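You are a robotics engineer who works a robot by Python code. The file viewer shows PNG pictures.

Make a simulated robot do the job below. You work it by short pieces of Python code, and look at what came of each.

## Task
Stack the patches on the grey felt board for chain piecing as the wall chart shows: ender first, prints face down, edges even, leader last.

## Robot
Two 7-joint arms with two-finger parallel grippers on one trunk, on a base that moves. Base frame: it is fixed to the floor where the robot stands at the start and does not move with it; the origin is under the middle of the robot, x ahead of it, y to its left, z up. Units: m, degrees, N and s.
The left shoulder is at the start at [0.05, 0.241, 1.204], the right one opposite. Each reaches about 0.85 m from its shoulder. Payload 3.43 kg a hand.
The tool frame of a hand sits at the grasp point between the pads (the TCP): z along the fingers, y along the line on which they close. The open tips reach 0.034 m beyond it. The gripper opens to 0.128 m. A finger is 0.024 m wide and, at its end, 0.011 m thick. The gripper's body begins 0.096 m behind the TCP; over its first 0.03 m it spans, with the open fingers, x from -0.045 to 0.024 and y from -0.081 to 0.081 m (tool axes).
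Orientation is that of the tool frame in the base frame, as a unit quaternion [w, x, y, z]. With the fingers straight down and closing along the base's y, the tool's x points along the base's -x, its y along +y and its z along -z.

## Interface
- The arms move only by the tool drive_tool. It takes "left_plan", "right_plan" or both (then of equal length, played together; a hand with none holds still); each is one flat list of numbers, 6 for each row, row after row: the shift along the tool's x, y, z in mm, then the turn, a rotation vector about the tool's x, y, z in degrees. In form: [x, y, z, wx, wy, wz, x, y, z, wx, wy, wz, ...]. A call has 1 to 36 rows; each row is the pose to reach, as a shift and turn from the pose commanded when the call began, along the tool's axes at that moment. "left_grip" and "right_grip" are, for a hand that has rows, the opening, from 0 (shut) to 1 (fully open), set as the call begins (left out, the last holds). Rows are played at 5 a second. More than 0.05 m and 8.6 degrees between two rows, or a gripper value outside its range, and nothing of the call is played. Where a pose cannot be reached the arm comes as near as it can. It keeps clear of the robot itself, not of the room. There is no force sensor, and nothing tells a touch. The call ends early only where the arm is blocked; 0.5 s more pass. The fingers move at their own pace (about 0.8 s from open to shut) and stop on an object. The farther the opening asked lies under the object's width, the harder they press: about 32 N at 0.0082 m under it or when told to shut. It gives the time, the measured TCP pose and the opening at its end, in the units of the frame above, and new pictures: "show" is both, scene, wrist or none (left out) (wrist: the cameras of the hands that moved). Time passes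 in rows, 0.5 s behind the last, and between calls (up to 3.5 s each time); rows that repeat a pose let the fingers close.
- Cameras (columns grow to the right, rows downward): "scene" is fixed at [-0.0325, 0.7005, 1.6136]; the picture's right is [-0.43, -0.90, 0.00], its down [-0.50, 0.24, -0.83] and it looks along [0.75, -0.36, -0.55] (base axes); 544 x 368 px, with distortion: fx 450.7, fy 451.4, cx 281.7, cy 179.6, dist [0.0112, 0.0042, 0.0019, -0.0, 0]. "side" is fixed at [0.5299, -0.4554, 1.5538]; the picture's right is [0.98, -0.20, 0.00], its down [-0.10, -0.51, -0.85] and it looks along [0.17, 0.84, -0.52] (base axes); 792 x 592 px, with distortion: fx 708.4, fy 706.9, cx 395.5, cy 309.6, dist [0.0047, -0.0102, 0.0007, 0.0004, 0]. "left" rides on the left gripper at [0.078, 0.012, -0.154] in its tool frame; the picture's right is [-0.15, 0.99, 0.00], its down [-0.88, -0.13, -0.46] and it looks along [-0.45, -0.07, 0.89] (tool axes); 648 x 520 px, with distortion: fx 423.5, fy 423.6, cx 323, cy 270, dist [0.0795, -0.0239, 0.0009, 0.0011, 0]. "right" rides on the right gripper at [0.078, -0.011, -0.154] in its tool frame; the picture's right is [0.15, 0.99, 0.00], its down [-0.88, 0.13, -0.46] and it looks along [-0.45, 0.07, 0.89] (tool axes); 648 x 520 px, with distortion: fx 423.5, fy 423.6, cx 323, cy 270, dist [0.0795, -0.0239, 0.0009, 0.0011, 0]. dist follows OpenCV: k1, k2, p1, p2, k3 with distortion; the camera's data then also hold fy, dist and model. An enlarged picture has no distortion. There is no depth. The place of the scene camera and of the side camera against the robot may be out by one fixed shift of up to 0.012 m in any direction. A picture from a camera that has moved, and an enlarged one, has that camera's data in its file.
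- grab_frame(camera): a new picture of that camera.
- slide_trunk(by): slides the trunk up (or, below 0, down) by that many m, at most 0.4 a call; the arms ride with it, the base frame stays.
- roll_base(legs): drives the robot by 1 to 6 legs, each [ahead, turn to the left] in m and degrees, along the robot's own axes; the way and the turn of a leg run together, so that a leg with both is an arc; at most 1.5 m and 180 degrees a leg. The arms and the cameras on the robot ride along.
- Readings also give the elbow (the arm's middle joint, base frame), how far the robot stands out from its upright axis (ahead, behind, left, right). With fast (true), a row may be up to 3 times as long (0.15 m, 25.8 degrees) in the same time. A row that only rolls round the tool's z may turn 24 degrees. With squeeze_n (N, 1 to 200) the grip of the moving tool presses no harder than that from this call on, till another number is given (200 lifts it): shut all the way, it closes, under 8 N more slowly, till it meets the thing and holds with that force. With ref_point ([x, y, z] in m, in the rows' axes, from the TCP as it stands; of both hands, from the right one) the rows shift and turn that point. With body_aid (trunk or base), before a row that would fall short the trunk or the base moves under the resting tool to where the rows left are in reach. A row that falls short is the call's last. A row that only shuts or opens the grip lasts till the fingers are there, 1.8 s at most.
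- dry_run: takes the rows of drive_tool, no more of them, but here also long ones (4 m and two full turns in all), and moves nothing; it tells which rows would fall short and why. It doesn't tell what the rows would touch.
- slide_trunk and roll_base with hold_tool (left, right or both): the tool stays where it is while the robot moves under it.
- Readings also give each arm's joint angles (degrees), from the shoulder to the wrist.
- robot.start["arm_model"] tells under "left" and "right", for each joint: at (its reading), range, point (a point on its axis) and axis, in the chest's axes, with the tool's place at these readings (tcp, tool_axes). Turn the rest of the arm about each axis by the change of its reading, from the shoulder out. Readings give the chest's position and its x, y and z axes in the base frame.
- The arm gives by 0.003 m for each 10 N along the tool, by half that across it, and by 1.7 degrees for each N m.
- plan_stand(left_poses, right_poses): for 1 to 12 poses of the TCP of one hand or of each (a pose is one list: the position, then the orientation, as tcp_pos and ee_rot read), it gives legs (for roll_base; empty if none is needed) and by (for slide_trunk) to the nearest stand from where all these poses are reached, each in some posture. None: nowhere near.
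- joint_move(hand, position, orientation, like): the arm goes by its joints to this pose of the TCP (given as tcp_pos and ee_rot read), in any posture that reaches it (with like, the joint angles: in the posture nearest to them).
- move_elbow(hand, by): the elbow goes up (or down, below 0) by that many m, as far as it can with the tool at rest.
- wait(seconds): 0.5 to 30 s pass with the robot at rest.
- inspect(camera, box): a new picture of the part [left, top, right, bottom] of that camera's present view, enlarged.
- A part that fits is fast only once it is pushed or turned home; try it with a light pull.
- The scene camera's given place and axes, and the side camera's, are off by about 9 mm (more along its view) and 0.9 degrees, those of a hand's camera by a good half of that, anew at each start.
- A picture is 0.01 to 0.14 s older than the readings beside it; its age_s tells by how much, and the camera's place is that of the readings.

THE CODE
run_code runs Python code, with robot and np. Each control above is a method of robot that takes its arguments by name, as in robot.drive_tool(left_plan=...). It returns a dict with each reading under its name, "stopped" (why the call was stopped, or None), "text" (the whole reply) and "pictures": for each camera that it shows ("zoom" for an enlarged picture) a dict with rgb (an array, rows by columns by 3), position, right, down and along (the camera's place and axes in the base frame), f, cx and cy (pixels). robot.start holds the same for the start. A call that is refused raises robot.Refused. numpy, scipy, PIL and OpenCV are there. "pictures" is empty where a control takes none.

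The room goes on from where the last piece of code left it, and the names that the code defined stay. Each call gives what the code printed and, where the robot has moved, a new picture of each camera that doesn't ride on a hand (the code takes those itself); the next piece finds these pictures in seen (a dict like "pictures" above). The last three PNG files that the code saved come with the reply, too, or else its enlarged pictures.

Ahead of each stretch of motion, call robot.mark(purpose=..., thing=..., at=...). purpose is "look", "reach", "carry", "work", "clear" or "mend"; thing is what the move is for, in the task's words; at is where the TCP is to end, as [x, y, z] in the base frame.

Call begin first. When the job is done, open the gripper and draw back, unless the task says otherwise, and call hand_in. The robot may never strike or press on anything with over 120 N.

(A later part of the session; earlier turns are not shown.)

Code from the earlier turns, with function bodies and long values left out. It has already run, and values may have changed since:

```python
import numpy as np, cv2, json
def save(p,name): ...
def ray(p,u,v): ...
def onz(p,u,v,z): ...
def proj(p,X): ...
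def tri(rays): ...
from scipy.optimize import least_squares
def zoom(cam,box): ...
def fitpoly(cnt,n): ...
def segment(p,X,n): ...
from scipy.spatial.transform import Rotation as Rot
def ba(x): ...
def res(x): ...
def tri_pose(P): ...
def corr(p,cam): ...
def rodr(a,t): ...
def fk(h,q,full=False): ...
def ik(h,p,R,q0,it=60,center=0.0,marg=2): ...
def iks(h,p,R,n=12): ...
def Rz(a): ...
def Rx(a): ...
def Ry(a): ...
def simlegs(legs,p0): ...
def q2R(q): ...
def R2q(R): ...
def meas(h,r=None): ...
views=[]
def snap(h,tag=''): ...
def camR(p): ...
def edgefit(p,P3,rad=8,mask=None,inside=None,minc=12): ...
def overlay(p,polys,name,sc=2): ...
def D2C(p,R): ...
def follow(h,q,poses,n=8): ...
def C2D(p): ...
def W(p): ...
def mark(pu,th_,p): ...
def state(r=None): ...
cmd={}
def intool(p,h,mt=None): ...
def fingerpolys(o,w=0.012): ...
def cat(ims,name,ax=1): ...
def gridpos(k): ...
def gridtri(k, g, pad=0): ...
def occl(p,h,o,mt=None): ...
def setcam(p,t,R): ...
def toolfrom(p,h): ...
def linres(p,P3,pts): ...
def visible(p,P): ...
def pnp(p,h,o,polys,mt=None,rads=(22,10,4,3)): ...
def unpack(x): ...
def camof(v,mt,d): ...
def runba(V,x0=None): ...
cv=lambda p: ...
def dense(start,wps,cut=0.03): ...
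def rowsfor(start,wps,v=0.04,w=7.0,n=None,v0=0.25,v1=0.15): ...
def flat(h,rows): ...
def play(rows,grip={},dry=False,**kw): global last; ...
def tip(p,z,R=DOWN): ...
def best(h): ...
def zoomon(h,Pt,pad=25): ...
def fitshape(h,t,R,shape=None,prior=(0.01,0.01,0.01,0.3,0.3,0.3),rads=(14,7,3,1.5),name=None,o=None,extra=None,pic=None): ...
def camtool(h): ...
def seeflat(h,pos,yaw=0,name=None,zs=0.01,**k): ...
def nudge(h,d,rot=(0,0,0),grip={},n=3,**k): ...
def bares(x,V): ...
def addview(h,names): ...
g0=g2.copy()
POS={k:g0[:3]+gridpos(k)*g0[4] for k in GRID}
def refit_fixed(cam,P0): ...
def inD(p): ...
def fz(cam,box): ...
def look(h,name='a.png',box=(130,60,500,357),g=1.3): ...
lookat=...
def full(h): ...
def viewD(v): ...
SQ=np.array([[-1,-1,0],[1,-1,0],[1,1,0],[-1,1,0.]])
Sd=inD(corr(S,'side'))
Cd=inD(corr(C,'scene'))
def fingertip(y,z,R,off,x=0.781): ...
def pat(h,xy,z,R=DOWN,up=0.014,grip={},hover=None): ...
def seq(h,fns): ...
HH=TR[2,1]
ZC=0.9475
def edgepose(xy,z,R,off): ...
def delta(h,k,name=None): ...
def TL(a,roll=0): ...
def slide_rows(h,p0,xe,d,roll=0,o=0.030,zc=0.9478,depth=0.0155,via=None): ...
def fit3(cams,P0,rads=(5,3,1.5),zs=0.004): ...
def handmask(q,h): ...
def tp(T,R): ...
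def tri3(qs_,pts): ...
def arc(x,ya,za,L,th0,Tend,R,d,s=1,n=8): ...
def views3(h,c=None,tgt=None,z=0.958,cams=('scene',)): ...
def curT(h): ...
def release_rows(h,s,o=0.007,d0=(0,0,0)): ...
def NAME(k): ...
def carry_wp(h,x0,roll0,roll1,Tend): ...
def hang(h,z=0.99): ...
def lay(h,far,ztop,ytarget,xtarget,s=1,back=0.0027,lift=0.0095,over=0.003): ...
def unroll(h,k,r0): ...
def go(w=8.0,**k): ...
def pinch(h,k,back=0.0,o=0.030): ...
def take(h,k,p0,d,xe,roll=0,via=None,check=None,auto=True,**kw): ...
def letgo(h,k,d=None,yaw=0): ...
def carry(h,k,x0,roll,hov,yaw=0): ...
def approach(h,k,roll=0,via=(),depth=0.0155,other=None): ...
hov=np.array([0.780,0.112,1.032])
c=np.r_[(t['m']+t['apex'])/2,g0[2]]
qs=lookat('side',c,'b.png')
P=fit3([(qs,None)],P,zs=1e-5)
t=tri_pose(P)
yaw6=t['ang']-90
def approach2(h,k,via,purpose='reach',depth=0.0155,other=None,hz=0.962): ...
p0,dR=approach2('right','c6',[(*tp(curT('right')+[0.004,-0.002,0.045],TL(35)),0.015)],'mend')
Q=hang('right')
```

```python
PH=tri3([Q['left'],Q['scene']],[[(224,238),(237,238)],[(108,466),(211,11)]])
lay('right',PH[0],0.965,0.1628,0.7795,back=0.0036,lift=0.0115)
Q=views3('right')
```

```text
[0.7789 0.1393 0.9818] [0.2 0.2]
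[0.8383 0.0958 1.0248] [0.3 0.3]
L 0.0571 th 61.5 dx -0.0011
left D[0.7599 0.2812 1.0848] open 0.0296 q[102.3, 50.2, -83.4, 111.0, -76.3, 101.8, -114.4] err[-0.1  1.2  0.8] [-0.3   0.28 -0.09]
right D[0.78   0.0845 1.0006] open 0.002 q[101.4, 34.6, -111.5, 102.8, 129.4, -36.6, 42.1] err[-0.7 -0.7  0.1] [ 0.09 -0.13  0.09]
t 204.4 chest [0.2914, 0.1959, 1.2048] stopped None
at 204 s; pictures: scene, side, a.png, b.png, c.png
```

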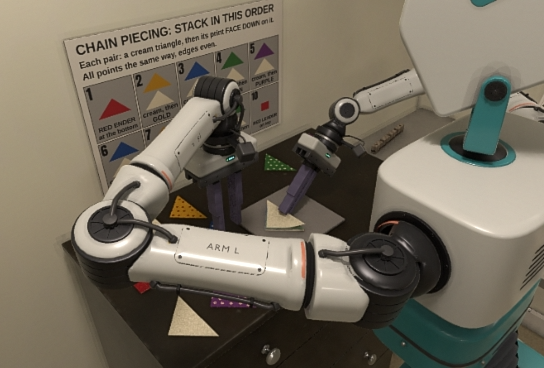

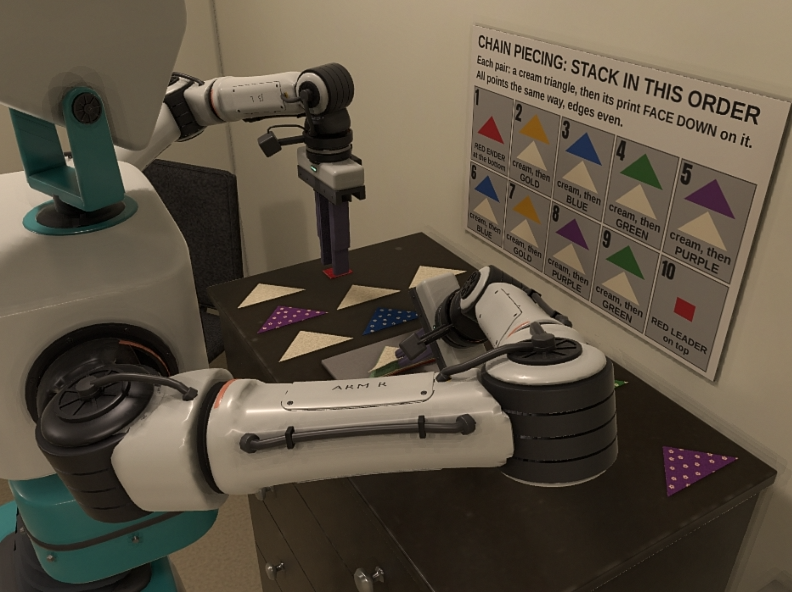

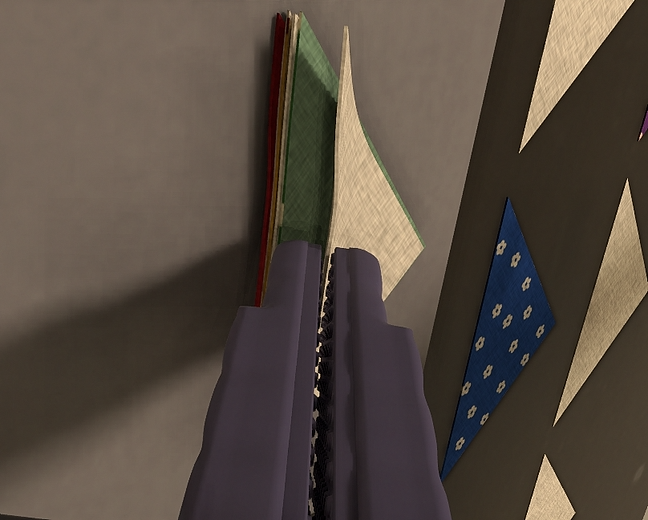

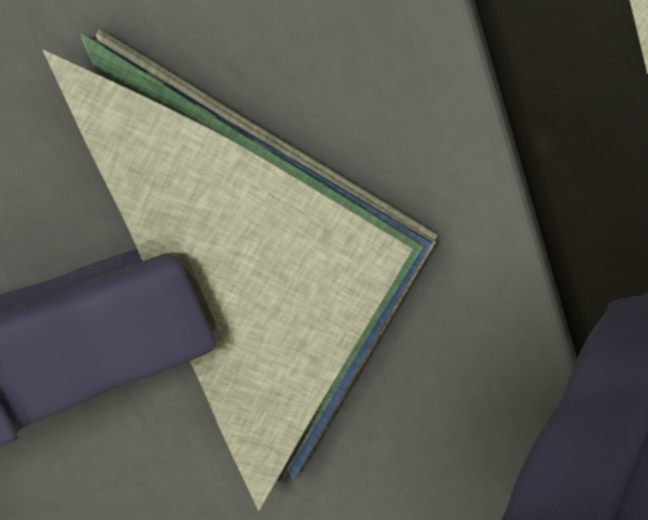

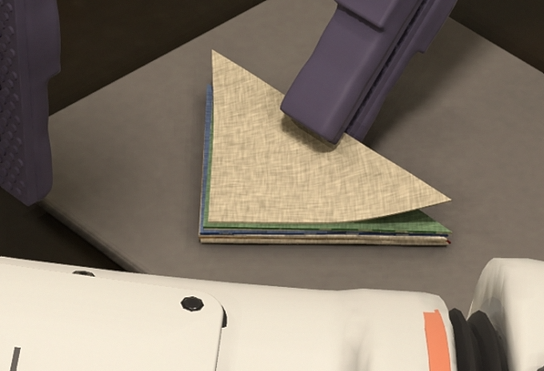

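```python
TX,TY,TYAW=0.7805,0.102,0.4
def finish(h,k,pts,cams=('left','scene'),ybias=0.0):
    P=tri3([Q[c] for c in cams],pts); m=(P[0]+P[1])/2
    y1=np.degrees(np.arctan2(P[1,1]-P[0,1],P[1,0]-P[0,0])); y2=np.degrees(np.arctan2(m[0]-P[2,0],P[2,1]-m[1])); yaw=0.6*y1+0.4*y2
    e=np.array([TX-m[0],TY+ybias-m[1],0]); print('off',(e*1e3).round(1),'yaw',round(y1,1),round(y2,1))
    if np.abs(e).max()>0.006 or abs(yaw-TYAW)>5: raise RuntimeError('look again')
    if np.abs(e).max()>0.0015 or abs(yaw-TYAW)>1.3: letgo(h,k,e+np.sign(e)*0.0004,TYAW-yaw)
    else: letgo(h,k)
finish('right','c6',[[(42,49),(452,200)],[(258,511),(212,49)],[(412,248),(208,221)]])
Q=views3('right')
```

```text
[0.718  0.1016 0.9769] [0.1 0.1]
[0.8426 0.1015 0.9761] [0.1 0.1]
[0.7796 0.1612 0.9644] [0.1 0.1]
off [0.2 0.5 0. ] yaw -0.0 0.7
left D[0.7599 0.2812 1.0848] open 0.0296 q[102.3, 50.2, -83.4, 111.0, -76.3, 101.7, -114.4] err[-0.1  1.2  0.8] [-0.3   0.28 -0.09]
right D[0.7808 0.0589 1.0188] open 0.0076 q[103.5, 38.8, -110.9, 104.0, 131.7, -40.1, 39.8] err[ 0.2 -1.3  0.3] [ 0.09 -0.13  0.09]
t 206.2 chest [0.2913, 0.1959, 1.2049] stopped None
at 206 s; pictures: scene, side, a.png, b.png, c.png
```

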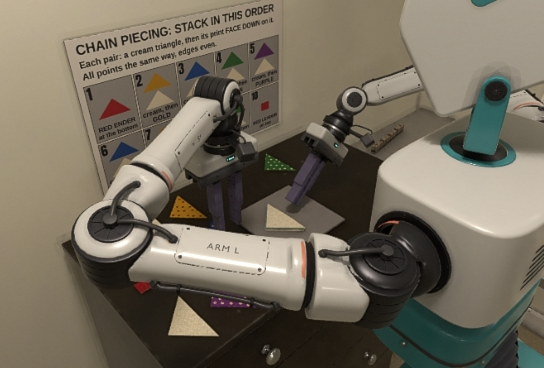

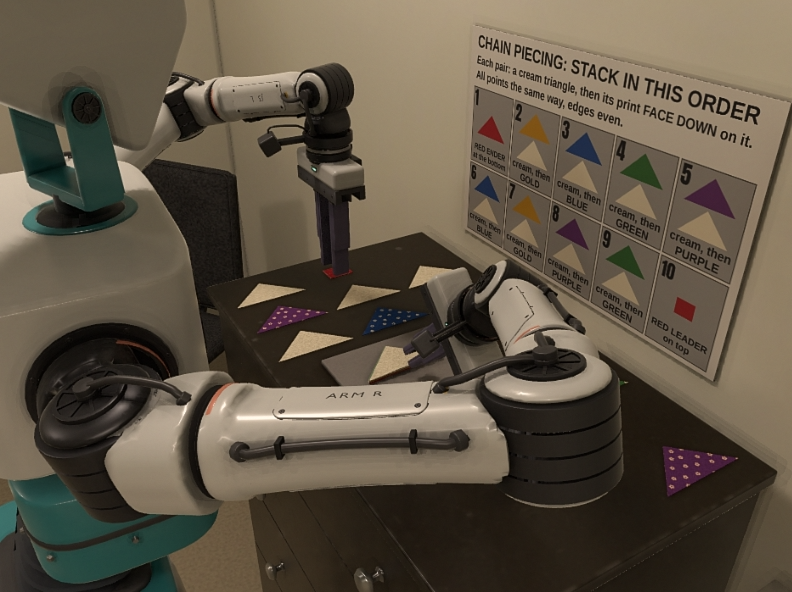

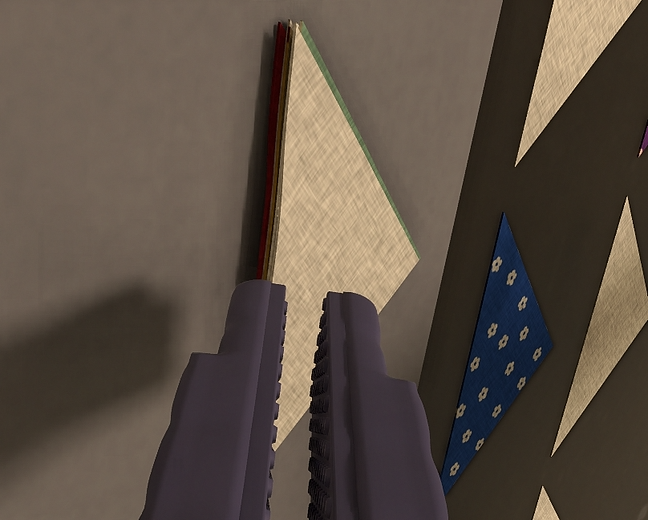

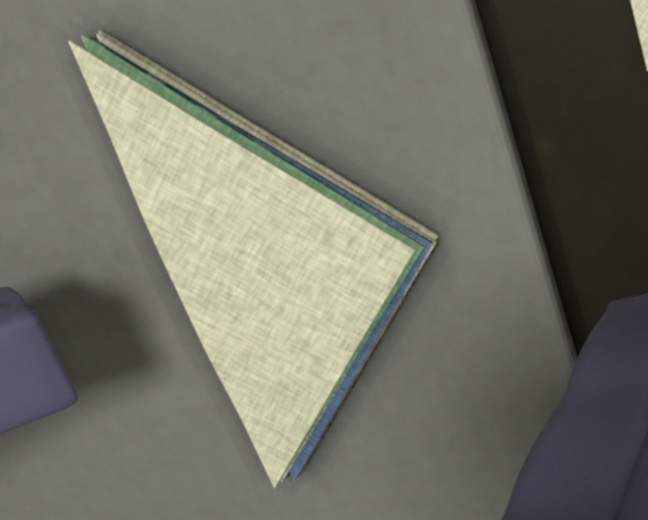

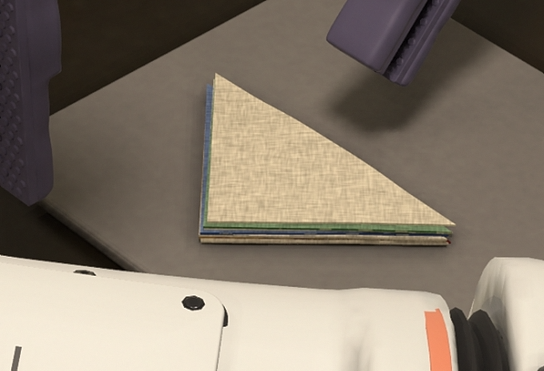

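```python
PH=tri3([Q['left'],Q['scene']],[[(68,40),(457,225)],[(274,488),(216,73)],[(414,250),(207,222)]])
p0,dR=approach2('right','purpR',[tp([0.80,0.02,1.02],TL(35))])
dR[2]=min(dR[2],0.0012)
hov=np.array([0.780,0.112,1.033])
take('right','purpR',p0,dR,0.82,via=[[0.86,-0.245]],check=carry_wp('right',0.82,0,-180,hov))
```

```text
[0.7184 0.0981 0.9631] [0.1 0.1]
[0.8435 0.099  0.963 ] [0. 0.]
[0.7804 0.161  0.9633] [0.1 0.1]
13 rows: every row is in reach
left D[0.7599 0.2812 1.0849] open 0.0296 q[102.3, 50.2, -83.4, 111.0, -76.4, 101.7, -114.4] err[-0.1  1.2  0.9] [-0.3   0.28 -0.09]
right D[ 0.9786 -0.2534  0.9965] open 0.0296 q[96.3, 12.6, -119.8, 16.0, 117.7, -88.3, -1.9] err[ 0.7 -0.2  0.1] [ 0.22 -0.01  0.26]
t 209.4 chest [0.2909, 0.196, 1.2054] stopped None
 in tool [ 1.  32.5 44.5] D [ 0.9792 -0.2235  0.9497] yaw 0.08 [40, 13, 40] 0.04 | tool-cmd [ 2.4 -1.8 -1.5] [ 0.21 -0.17  0.21]
 cmd = real + [-1.   1.6  2.7]
62 rows: every row is in reach
 in tool [-0.5 26.2 47.2] D [ 0.822  -0.2733  0.9488] yaw -0.08 [30, 13, 40] 0.13 | tool-cmd [ 2.6 -1.2  0.5] [ 0.29 -0.02  0.02]
overhang 0.0104
left D[0.7599 0.2812 1.0848] open 0.0296 q[102.3, 50.2, -83.4, 111.0, -76.4, 101.7, -114.4] err[-0.1  1.2  0.8] [-0.3   0.28 -0.09]
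right D[ 0.8198 -0.3171  0.9771] open 0.0015 q[92.5, 60.5, -108.4, 57.1, 144.5, -86.3, -14.6] err[ 0.8 -0.7  1.1] [-0.04  0.    0.12]
t 218.0 chest [0.2909, 0.196, 1.205] stopped None
at 218 s; pictures: scene, side, a.png, b.png
```

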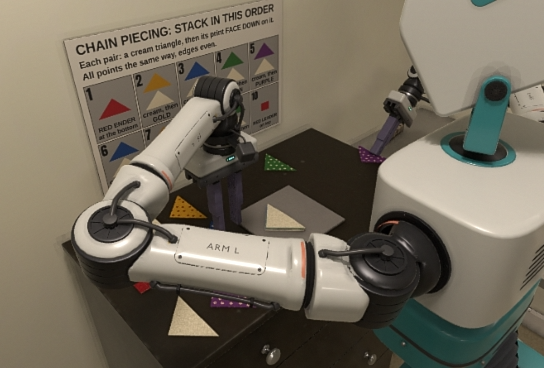

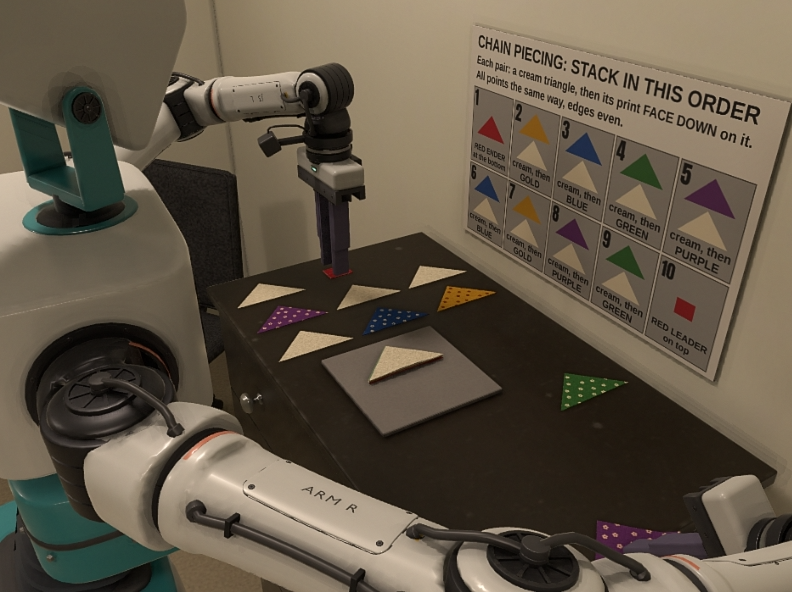

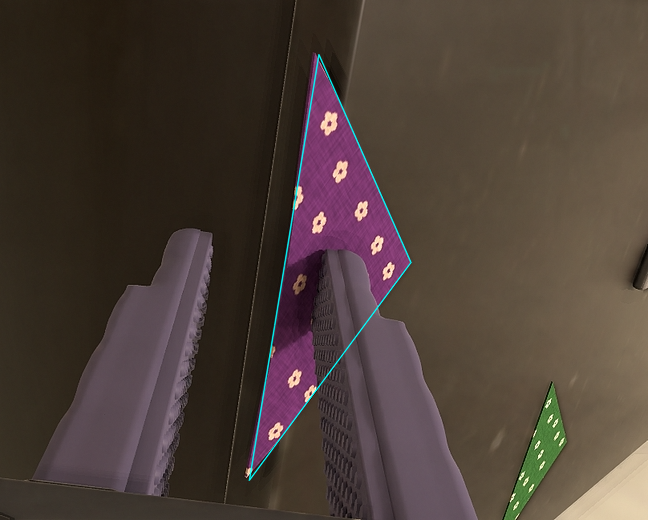

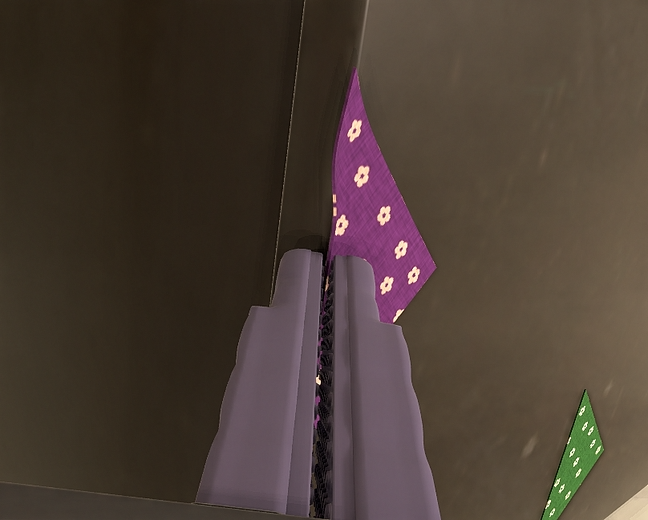

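```python
carry('right','purpR',0.82,-180,hov,yaw=0.3)
Q=hang('right')
```

```text
left D[0.7598 0.2812 1.0848] open 0.0296 q[102.3, 50.2, -83.4, 111.0, -76.3, 101.8, -114.4] err[-0.2  1.2  0.8] [-0.3   0.28 -0.09]
right D[0.7784 0.0859 1.0567] open 0.0015 q[87.7, 36.8, -83.8, 103.2, 112.2, -55.5, -123.2] err[-1.7 -2.1 -0.3] [ 0.21 -0.08 -0.07]
t 224.3 chest [0.2911, 0.1972, 1.2058] stopped None
T [0.7787 0.1115 1.0332] cmdT [0.78  0.112 1.033]
at 224 s; pictures: scene, side, a.png, b.png, c.png
```

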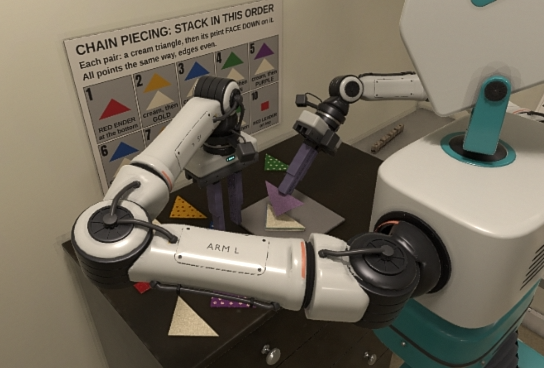

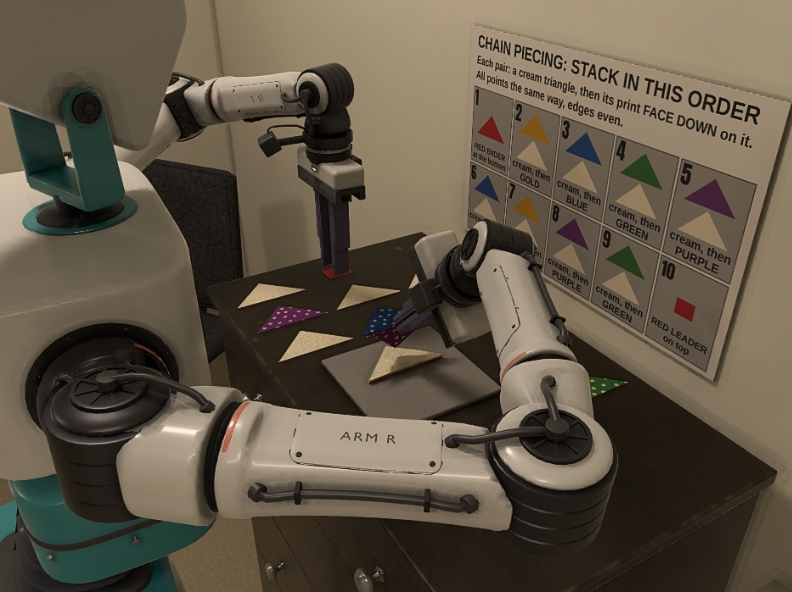

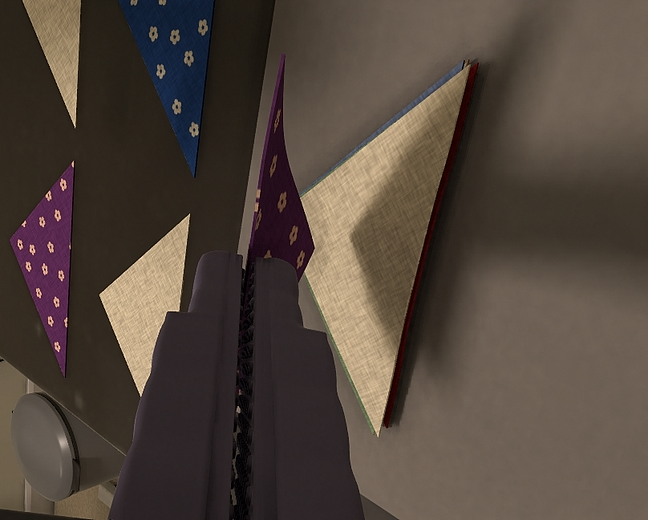

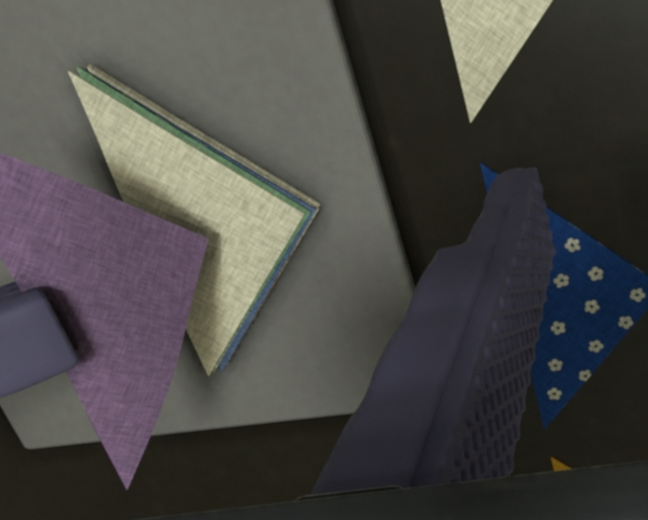

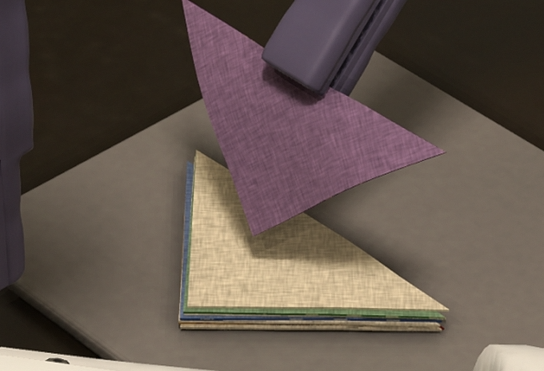

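```python
PH=tri3([Q['left'],Q['scene'],Q['right']],[[(208,237),(253,236),None],[(127,491),None,(283,53)]])
lay('right',PH[0],0.9655,0.1638,0.779,back=0.0042,lift=0.0115,over=0.005)
Q=views3('right')
```

```text
[0.7789 0.132  0.9786] [0.1 0.1]
[0.841  0.1079 1.0361] [0.1 0.1]
L 0.0579 th 69.8 dx -0.0011
left D[0.7599 0.2812 1.0848] open 0.0296 q[102.1, 50.3, -83.5, 111.1, -76.6, 101.5, -114.4] err[-0.1  1.2  0.8] [-0.3   0.28 -0.09]
right D[0.7814 0.0859 1.002 ] open 0.0015 q[81.4, 36.9, -86.3, 102.6, 107.9, -51.1, -126.7] err[ 1.1 -0.1  1. ] [ 0.2  -0.14 -0.22]
t 226.9 chest [0.2908, 0.196, 1.2086] stopped None
at 227 s; pictures: scene, side, a.png, b.png, c.png
```

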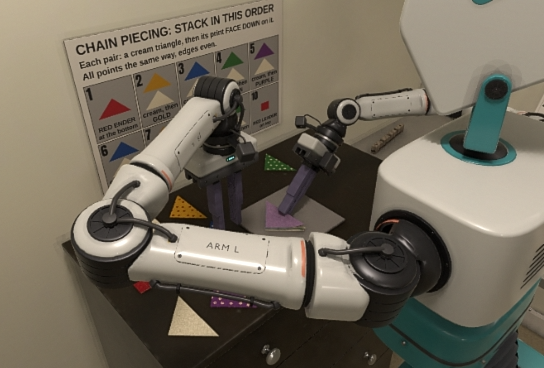

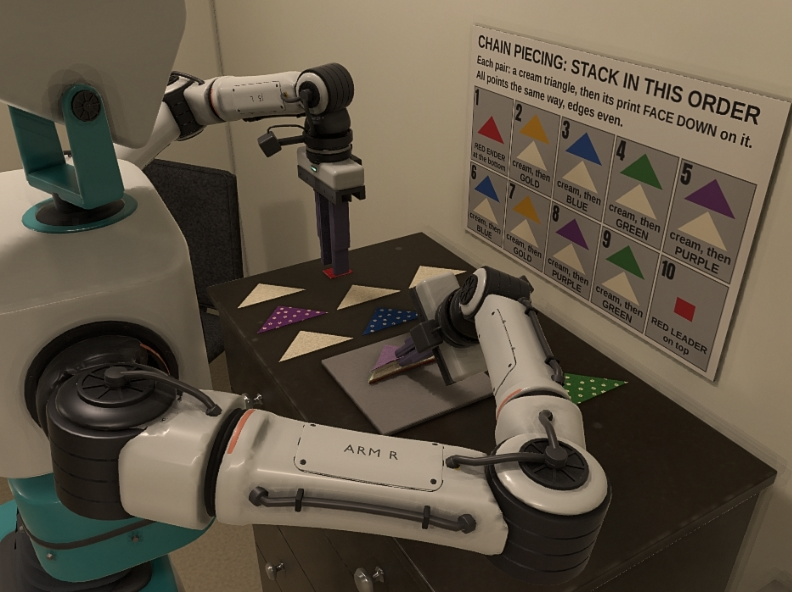

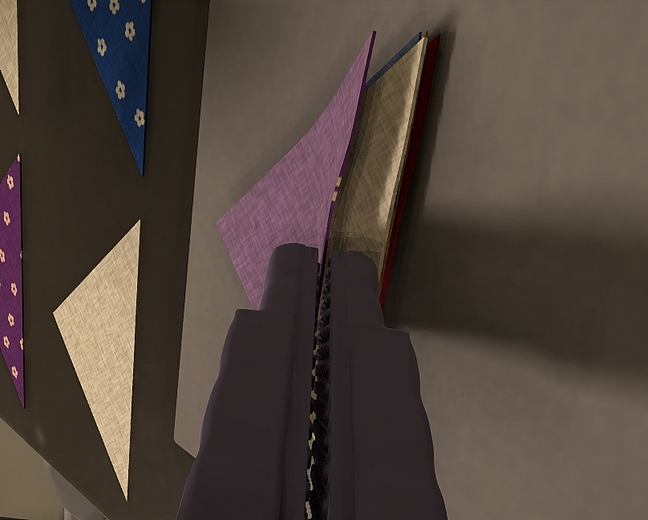

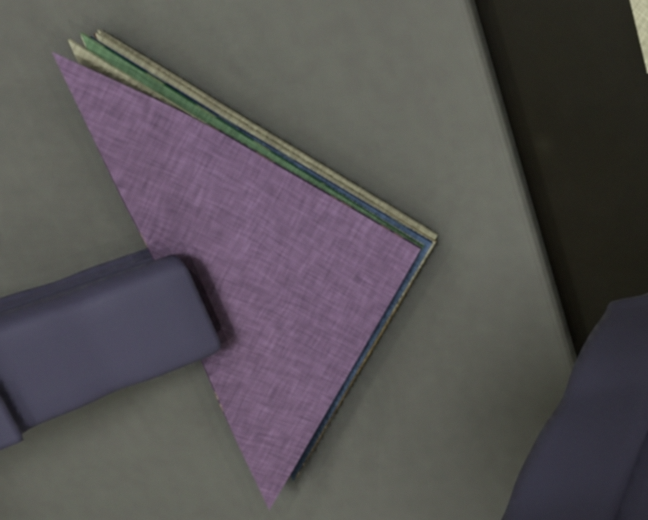

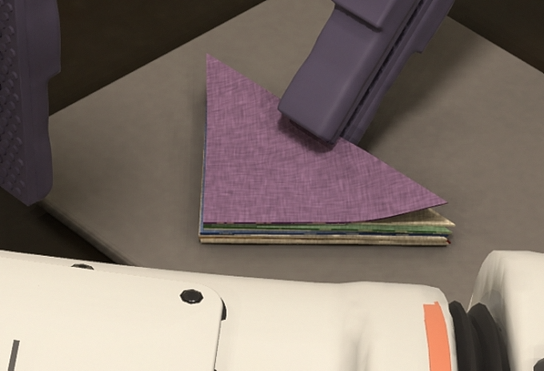

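```python
finish('right','purpR',[[(53,52),(447,203)],[(269,510),(206,53)],[(420,249),(204,221)]],ybias=0.001)
Q=views3('right')
```

```text
[0.7192 0.1028 0.9756] [0.2 0.2]
[0.8434 0.1038 0.975 ] [0.2 0.2]
[0.7797 0.1633 0.9655] [0.1 0.1]
off [-0.8 -0.3  0. ] yaw 0.5 1.5
left D[0.7599 0.2812 1.0848] open 0.0296 q[102.1, 50.2, -83.5, 111.1, -76.6, 101.5, -114.4] err[-0.1  1.2  0.8] [-0.3   0.28 -0.09]
right D[0.7798 0.0605 1.02  ] open 0.0075 q[82.0, 41.0, -83.9, 104.1, 110.6, -54.3, -128.6] err[-0.5 -0.5  1. ] [ 0.2  -0.14 -0.22]
t 228.8 chest [0.2907, 0.1959, 1.2086] stopped None
at 229 s; pictures: scene, side, a.png, b.png, c.png
```

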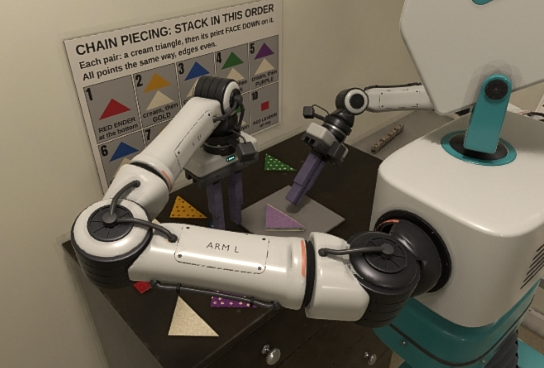

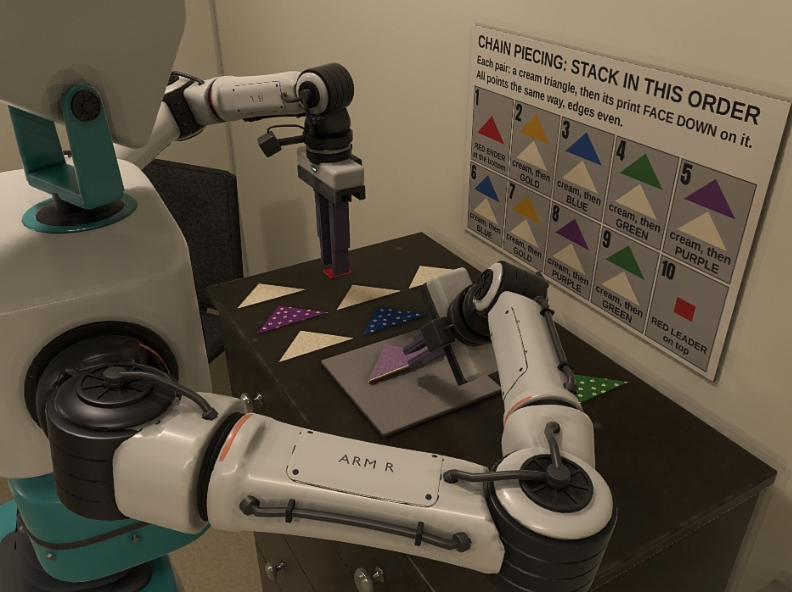

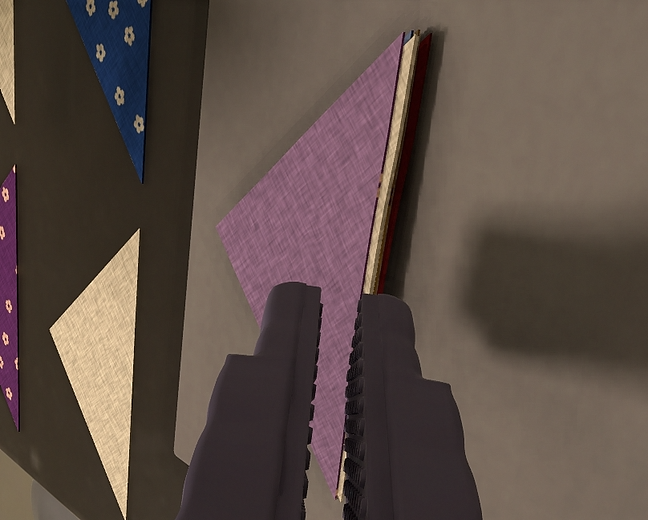

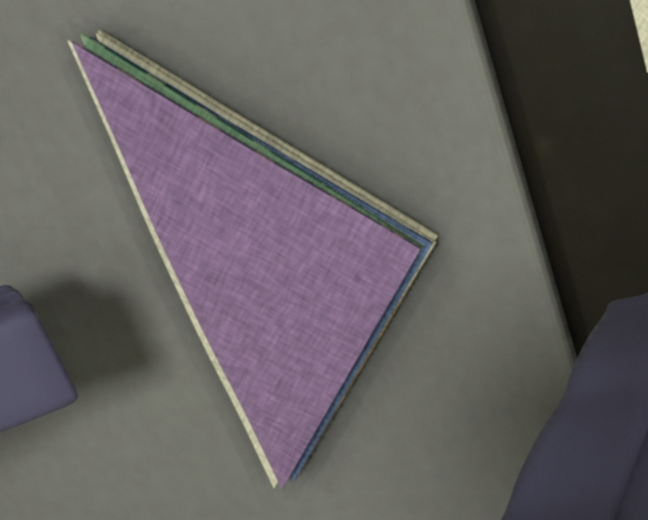

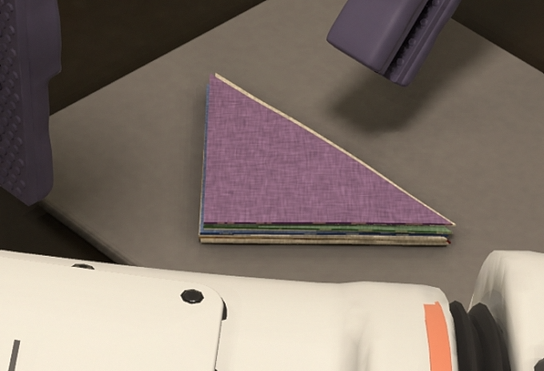

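```python
PH=tri3([Q['left'],Q['scene']],[[(75,42),(449,223)],[(281,489),(210,73)],[(420,249),(204,221)]])
for a,b in(((476,25),(64,40)),((788,100),(281,-2)),((715,381),(279,129)),((464,231),(106,197))):
    print(tri([ray(Sd,*a),ray(Cd,*b)]))
ql=lookat('left',np.array([0.839,0.437,0.948]),'a.png',r=0.04,g=1); qs=lookat('side',np.array([0.839,0.437,0.948]),'b.png',r=0.04)
LS=np.array([[-1,-1,0],[1,-1,0],[1,1,0],[-1,1,0.]])*[0.0222,0.0172,0]
v=viewD(views[4]); b=np.array([0.839,0.437,0.0222,0.0172])
for rad in(8,3,2):
    P=np.r_[b[:2],g0[2]]+SQ*[b[2],b[3],0]; E=edgefit(v,P,rad); E2=edgefit(ql,P,rad*4)
    b=least_squares(lambda b:np.r_[linres(v,np.r_[b[:2],g0[2]]+SQ*[b[2],b[3],0],E),linres(ql,np.r_[b[:2],g0[2]]+SQ*[b[2],b[3],0],E2)],b,loss='cauchy',x_scale=1e-3).x
print(b); POS['lead']=np.r_[b[:2],g0[2]]; LS=SQ*[b[2],b[3],0]
```

```text
[0.7188 0.1018 0.9661] [0.1 0.1]
[0.8429 0.1025 0.9652] [0.1 0.1]
[0.7795 0.1635 0.9657] [0.1 0.1]
(array([1.08403416, 0.38465748, 1.3579464 ]), [np.float64(0.00034964428653160625), np.float64(0.00034964428653190755)])
(array([ 1.07894414, -0.16897498,  1.35777363]), [np.float64(0.0022094481136808184), np.float64(0.002209448113680135)])
(array([ 1.08807412, -0.1681493 ,  0.98394069]), [np.float64(0.007552593302858388), np.float64(0.007552593302858891)])
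(array([1.08062829, 0.38281556, 0.99603095]), [np.float64(0.0036466113330164258), np.float64(0.0036466113330160944)])
[0.83777268 0.43735896 0.02230505 0.01711714]
at 229 s; pictures: a.png, b.png
```

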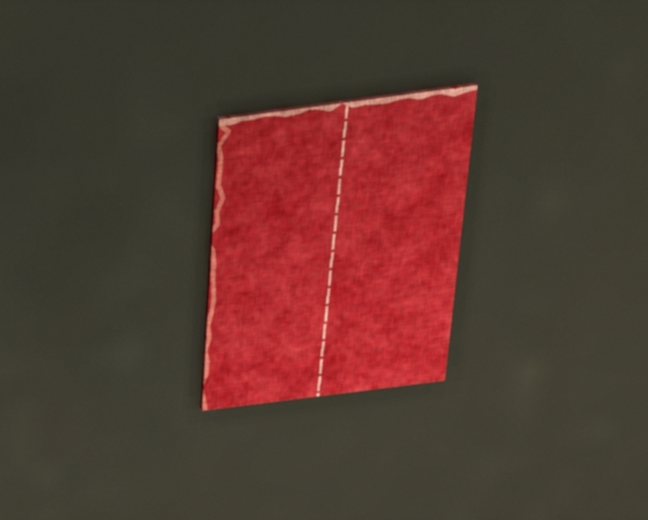

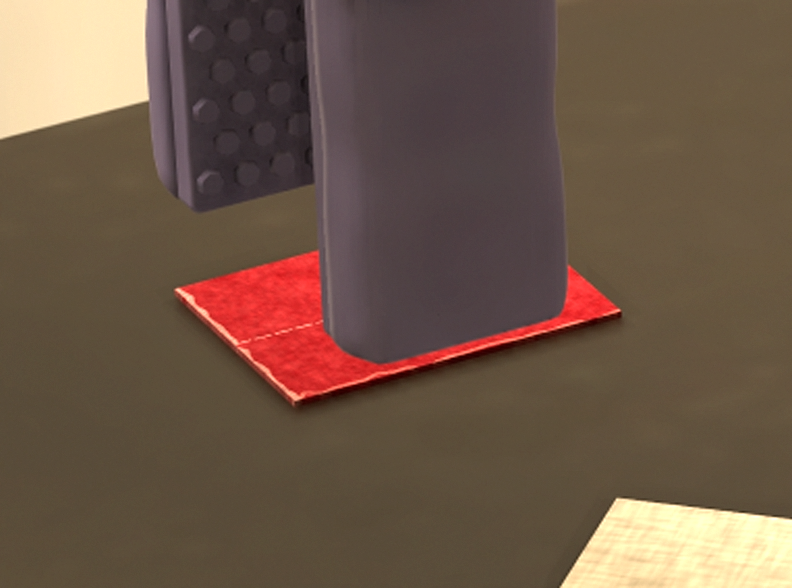

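```python
RL=-180
def offs(h,roll): return (1 if h=='right' else -1)*0.015*(1 if roll==0 else -1)
pl0=np.array([0.8378,0.4430]); Rl=TL(1.5,RL); a=curT('left')
wl=[tp(a+(np.array([0.835,0.445,1.0])-a)*f,TL(1.5*f,RL*f)) for f in(0.33,0.66,0.95)]+[edgepose(pl0,0.962,Rl,offs('left',RL))]
a=curT('right')+[0,-0.02,0.025]; b=np.array([0.79,-0.045,1.06])
wr=[tp(a,TL(38,-171))]+[tp(a+(b-a)*f,TL(38*(1-f)**2,-171*(1-f))) for f in(0.33,0.66,1.0)]
t=go(left=wl,right=wr,dry=True)
if 'short' not in t:
    mark('reach','red leader',wl[-1][0]); go(left=wl,right=wr,grip={'right':0.030},sq=200); state()
    X,yaw,p,R=seeflat('left',POS['lead'],name='a.png',shape=LS)
    dL=cmd['left'][0]+cmd['left'][1]@(R.T@(X-p))-POS['lead']; print(dL)
    look('right','b.png',(0,0,648,520),1)
```

```text
27 rows: right hand would fall short: row 27 (row 27: joint 6, 7 at its end (1 is at the shoulder); short by 0.001 m and 136.0 degrees; another posture of the arm reaches the last pose; with body_aid the robot looks for a place from which the rows are in reach)
at 229 s; pictures: scene, side
```

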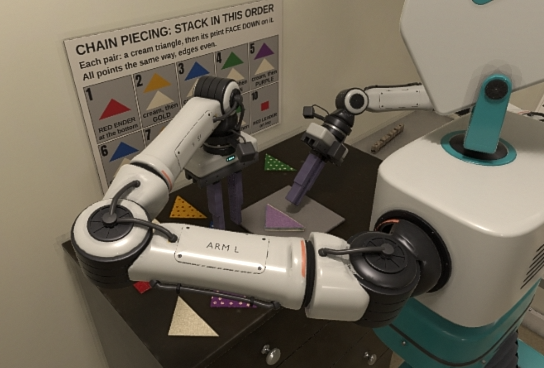

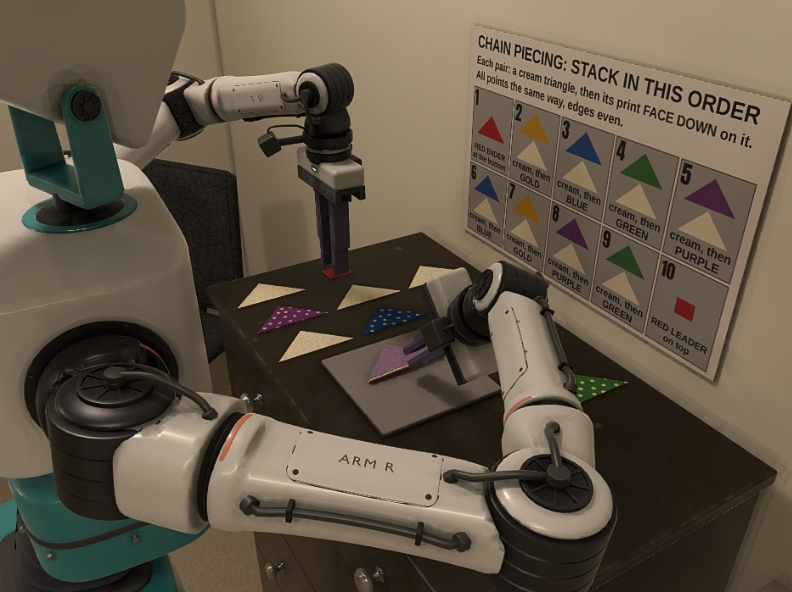

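```python
def flat(h,rows):
    p0,R0_=cmd[h]; out=[]; prev=np.zeros(3)
    for p,R in rows:
        v=Rot.from_matrix(R0_.T@R).as_rotvec(degrees=True); n=np.linalg.norm(v)
        if n>90:
            v2=v*(n-360)/n
            if np.linalg.norm(v2-prev)<np.linalg.norm(v-prev): v=v2
        prev=v; out+=[float(x) for x in np.r_[R0_.T@(p-p0)*1000,v]]
    return out
t=go(left=wl,right=wr,dry=True)
if 'short' not in t:
    mark('reach','red leader',wl[-1][0]); go(left=wl,right=wr,grip={'right':0.030},sq=200); state()
    X,yaw,p,R=seeflat('left',POS['lead'],name='a.png',shape=LS)
    dL=cmd['left'][0]+cmd['left'][1]@(R.T@(X-p))-POS['lead']; print(dL)
    look('right','b.png',(0,0,648,520),1)
```

```text
27 rows: every row is in reach
left D[0.8363 0.4556 0.9962] open 0.0296 q[97.2, 63.6, -94.9, 91.6, -87.8, 92.5, 30.9] err[-1.5 -1.5 -0.2] [0.06 0.31 0.02]
right D[ 0.79   -0.0446  1.0943] open 0.0296 q[126.0, 25.2, -115.7, 94.3, 122.1, -80.3, 55.7] err[-0.   0.4  0.3] [ 0.34 -0.06  0.15]
t 234.7 chest [0.2904, 0.196, 1.2064] stopped None
 in tool [ 0.3 18.7 48.6] D [0.837  0.4375 0.9473] yaw 0.17 [24, 40, 40, 10] 0.04 | tool-cmd [-0.7 -2.1  0. ] [-0.05  0.39  0.08]
[ 0.00031613  0.00230376 -0.00096006]
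at 235 s; pictures: scene, side, a.png, b.png
```

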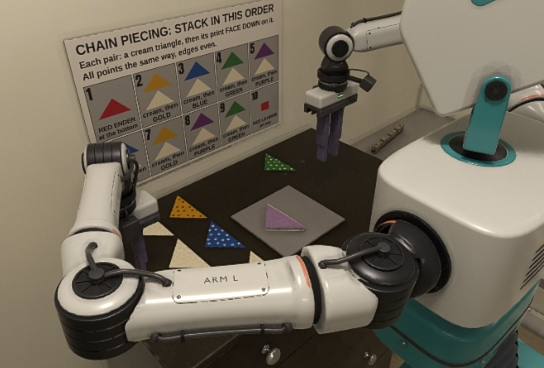

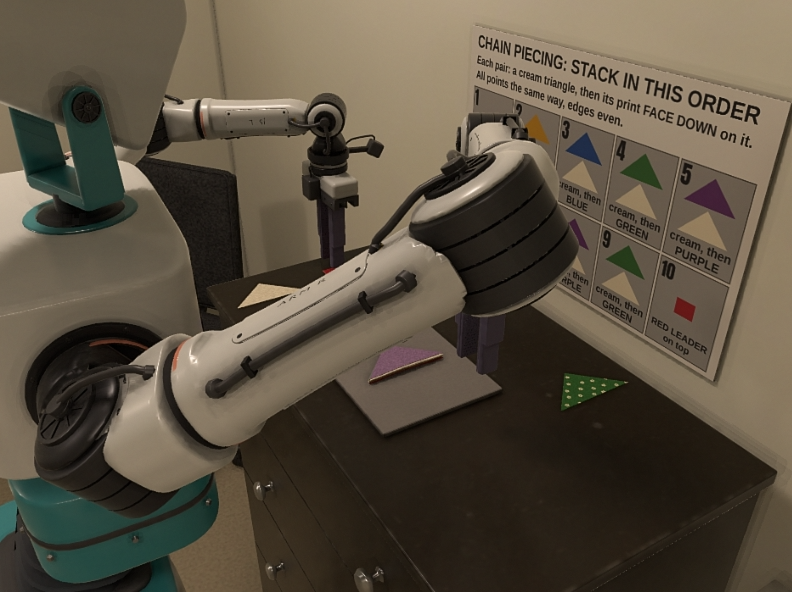

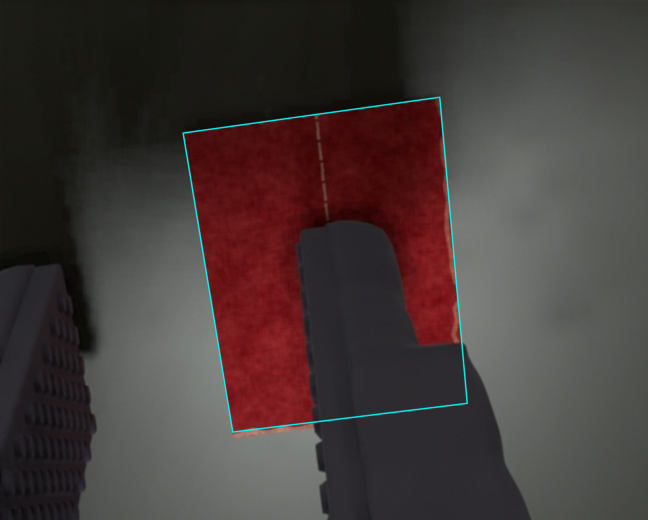

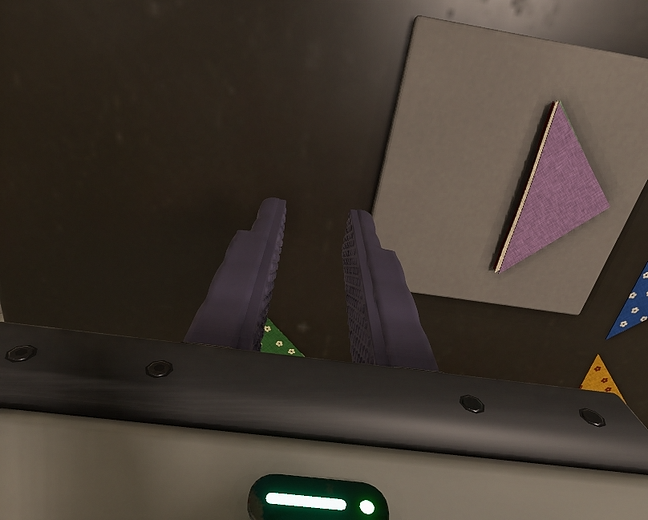

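```python
def approach2(h,k,via,purpose='reach',depth=0.0155,other=None,hz=0.962,roll=0,pitch=0):
    s=1 if h=='right' else -1; p0=np.array([POS[k][0],POS[k][1]-s*HH+s*depth]); off=offs(h,roll); R=Ry(-pitch)@TL(-s*1.5,roll)
    a={h:list(via)+[edgepose(p0,0.985,R,off),edgepose(p0,hz,R,off)]}; a.update(other or {})
    if 'short' in go(dry=True,**a): raise RuntimeError('reach')
    mark(purpose,NAME(k),edgepose(p0,ZC,R,off)[0]); go(grip={h:0.030},sq=200,**a); state()
    d=delta(h,k,name='a.png'); d[2]=min(d[2],1.4e-3 if h=='right' else 0.3e-3); return p0,d
def pinch(h,k,back=0.0,roll=0):
    s=1 if h=='right' else -1; R=cmd[h][1]; off=offs(h,roll); E=cmd[h][0]+R@np.array([0,off,0.034]); rows=[]
    if back: E=E+[0,s*back,0]; rows=[edgepose(E,E[2],R,off)]*2
    T=E+[0,-s*0.003,0.0025]; rows+=rowsfor(rows[-1] if rows else cmd[h],[tp(T,R)],v=0.008)
    mark('reach',NAME(k),rows[-1][0]); play({h:rows}); play({h:[cmd[h]]},grip={h:0.0},squeeze_n=12); state(); look(h,'b.png',g=1)
off=offs('left',RL); z=0.9473; q0=pl0+dL[:2]; q1=np.array([0.935,0.447])+dL[:2]
rows=rowsfor(cmd['left'],[edgepose(q0,z,Rl,off)],v=0.008); rows.append(rows[-1])
rows+=rowsfor(rows[-1],[edgepose(q1,z,Rl,off)],v=0.02)
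mark('work','red leader',rows[-1][0]); play({'left':rows})
DA=0.018
p0,dL=approach2('left','c2',[(*edgepose(q1,0.985,Rl,off),0.012)],depth=DA,roll=RL)
look('left','b.png',(0,0,648,520),1);
```

```text
8 rows: every row is in reach
left D[0.8381 0.3745 0.9976] open 0.0296 q[96.5, 55.2, -94.4, 95.5, -87.0, 91.9, 43.1] err[0.4 0.2 1.2] [0.08 0.43 0.02]
right D[ 0.7886 -0.0465  1.0939] open 0.0296 q[125.9, 25.3, -115.8, 94.3, 122.0, -80.2, 55.5] err[-1.4 -1.5 -0.1] [ 0.34 -0.06  0.26]
t 239.7 chest [0.291, 0.1963, 1.2065] stopped None
 in tool [-0.4 27.3 45.6] D [0.8371 0.3468 0.9494] yaw 0.14 [31, 40, 8] 0.06 | tool-cmd [-0.1 -1.3 -0.7] [-0.06  0.33  0.  ]
 cmd = real + [-0.4  1.1  1.8]
at 240 s; pictures: scene, side, a.png, b.png
```

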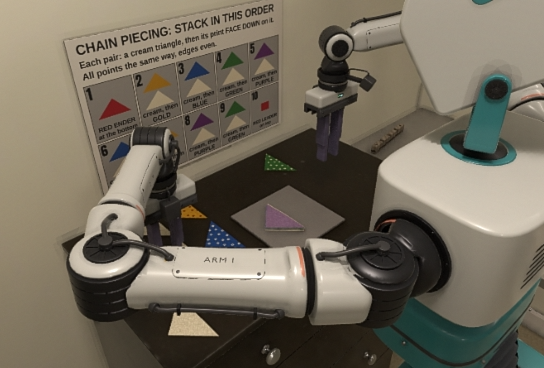

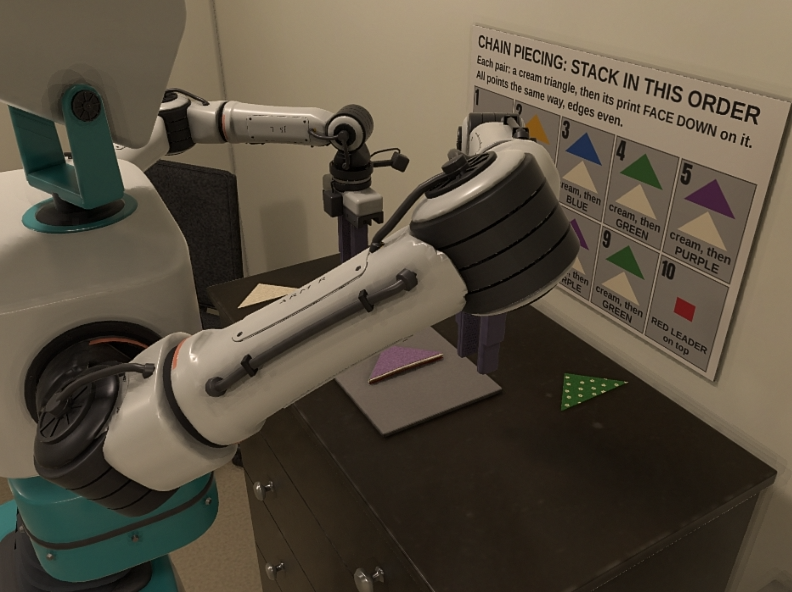

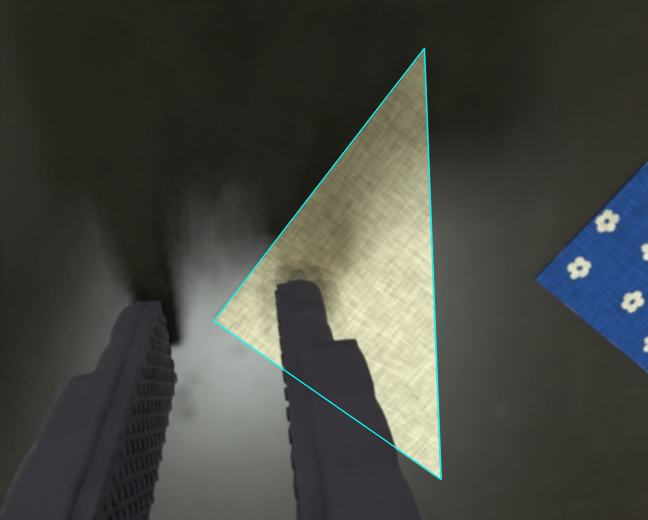

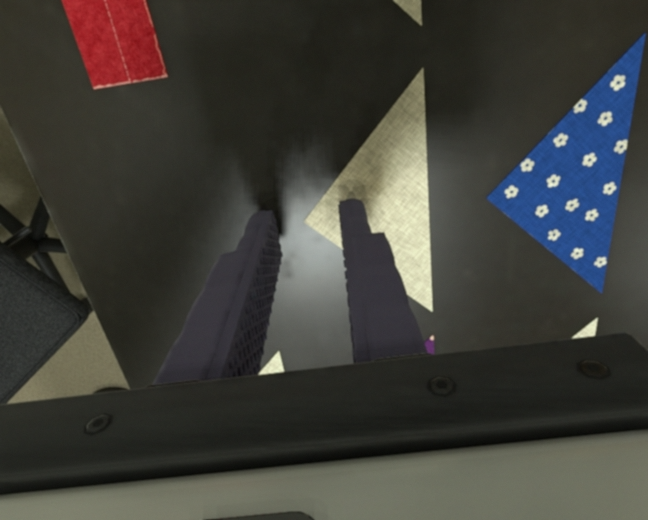

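```python
q=full('left'); print([onz(q,*uv,g0[2]).round(4) for uv in((94,89),(167,77))])
dL[2]=0.0008
hovL=np.array([0.780,0.150,1.036])
take('left','c2',p0,dL,0.833,roll=RL,check=carry_wp('left',0.83,RL,RL,hovL)+[tp([0.78,0.157,0.978],TL(-45,RL))],auto=False,depth=DA); state()
```

```text
[array([0.9108, 0.4593, 0.9482]), array([0.9115, 0.4259, 0.9482])]
43 rows: every row is in reach
 in tool [ 0.8 24.2 43.7] D [0.832  0.4929 0.9498] yaw 0.04 [26, 40, 7] 0.06 | tool-cmd [-1.6  1.2  0.5] [-0.59 -0.07  0.14]
overhang 0.017
left D[0.8321 0.5409 0.9645] open 0.0301 q[76.5, 66.0, -85.0, 44.4, -45.6, 96.7, -19.7] err[-0.6  1.1  2. ] [-0.63  0.    0.18]
right D[ 0.7885 -0.0467  1.094 ] open 0.0296 q[125.9, 25.3, -115.8, 94.3, 122.0, -80.2, 55.6] err[-1.5 -1.7  0. ] [ 0.34 -0.06  0.26]
t 244.6 chest [0.2908, 0.1961, 1.2065] stopped None
at 245 s; pictures: scene, side, a.png
```

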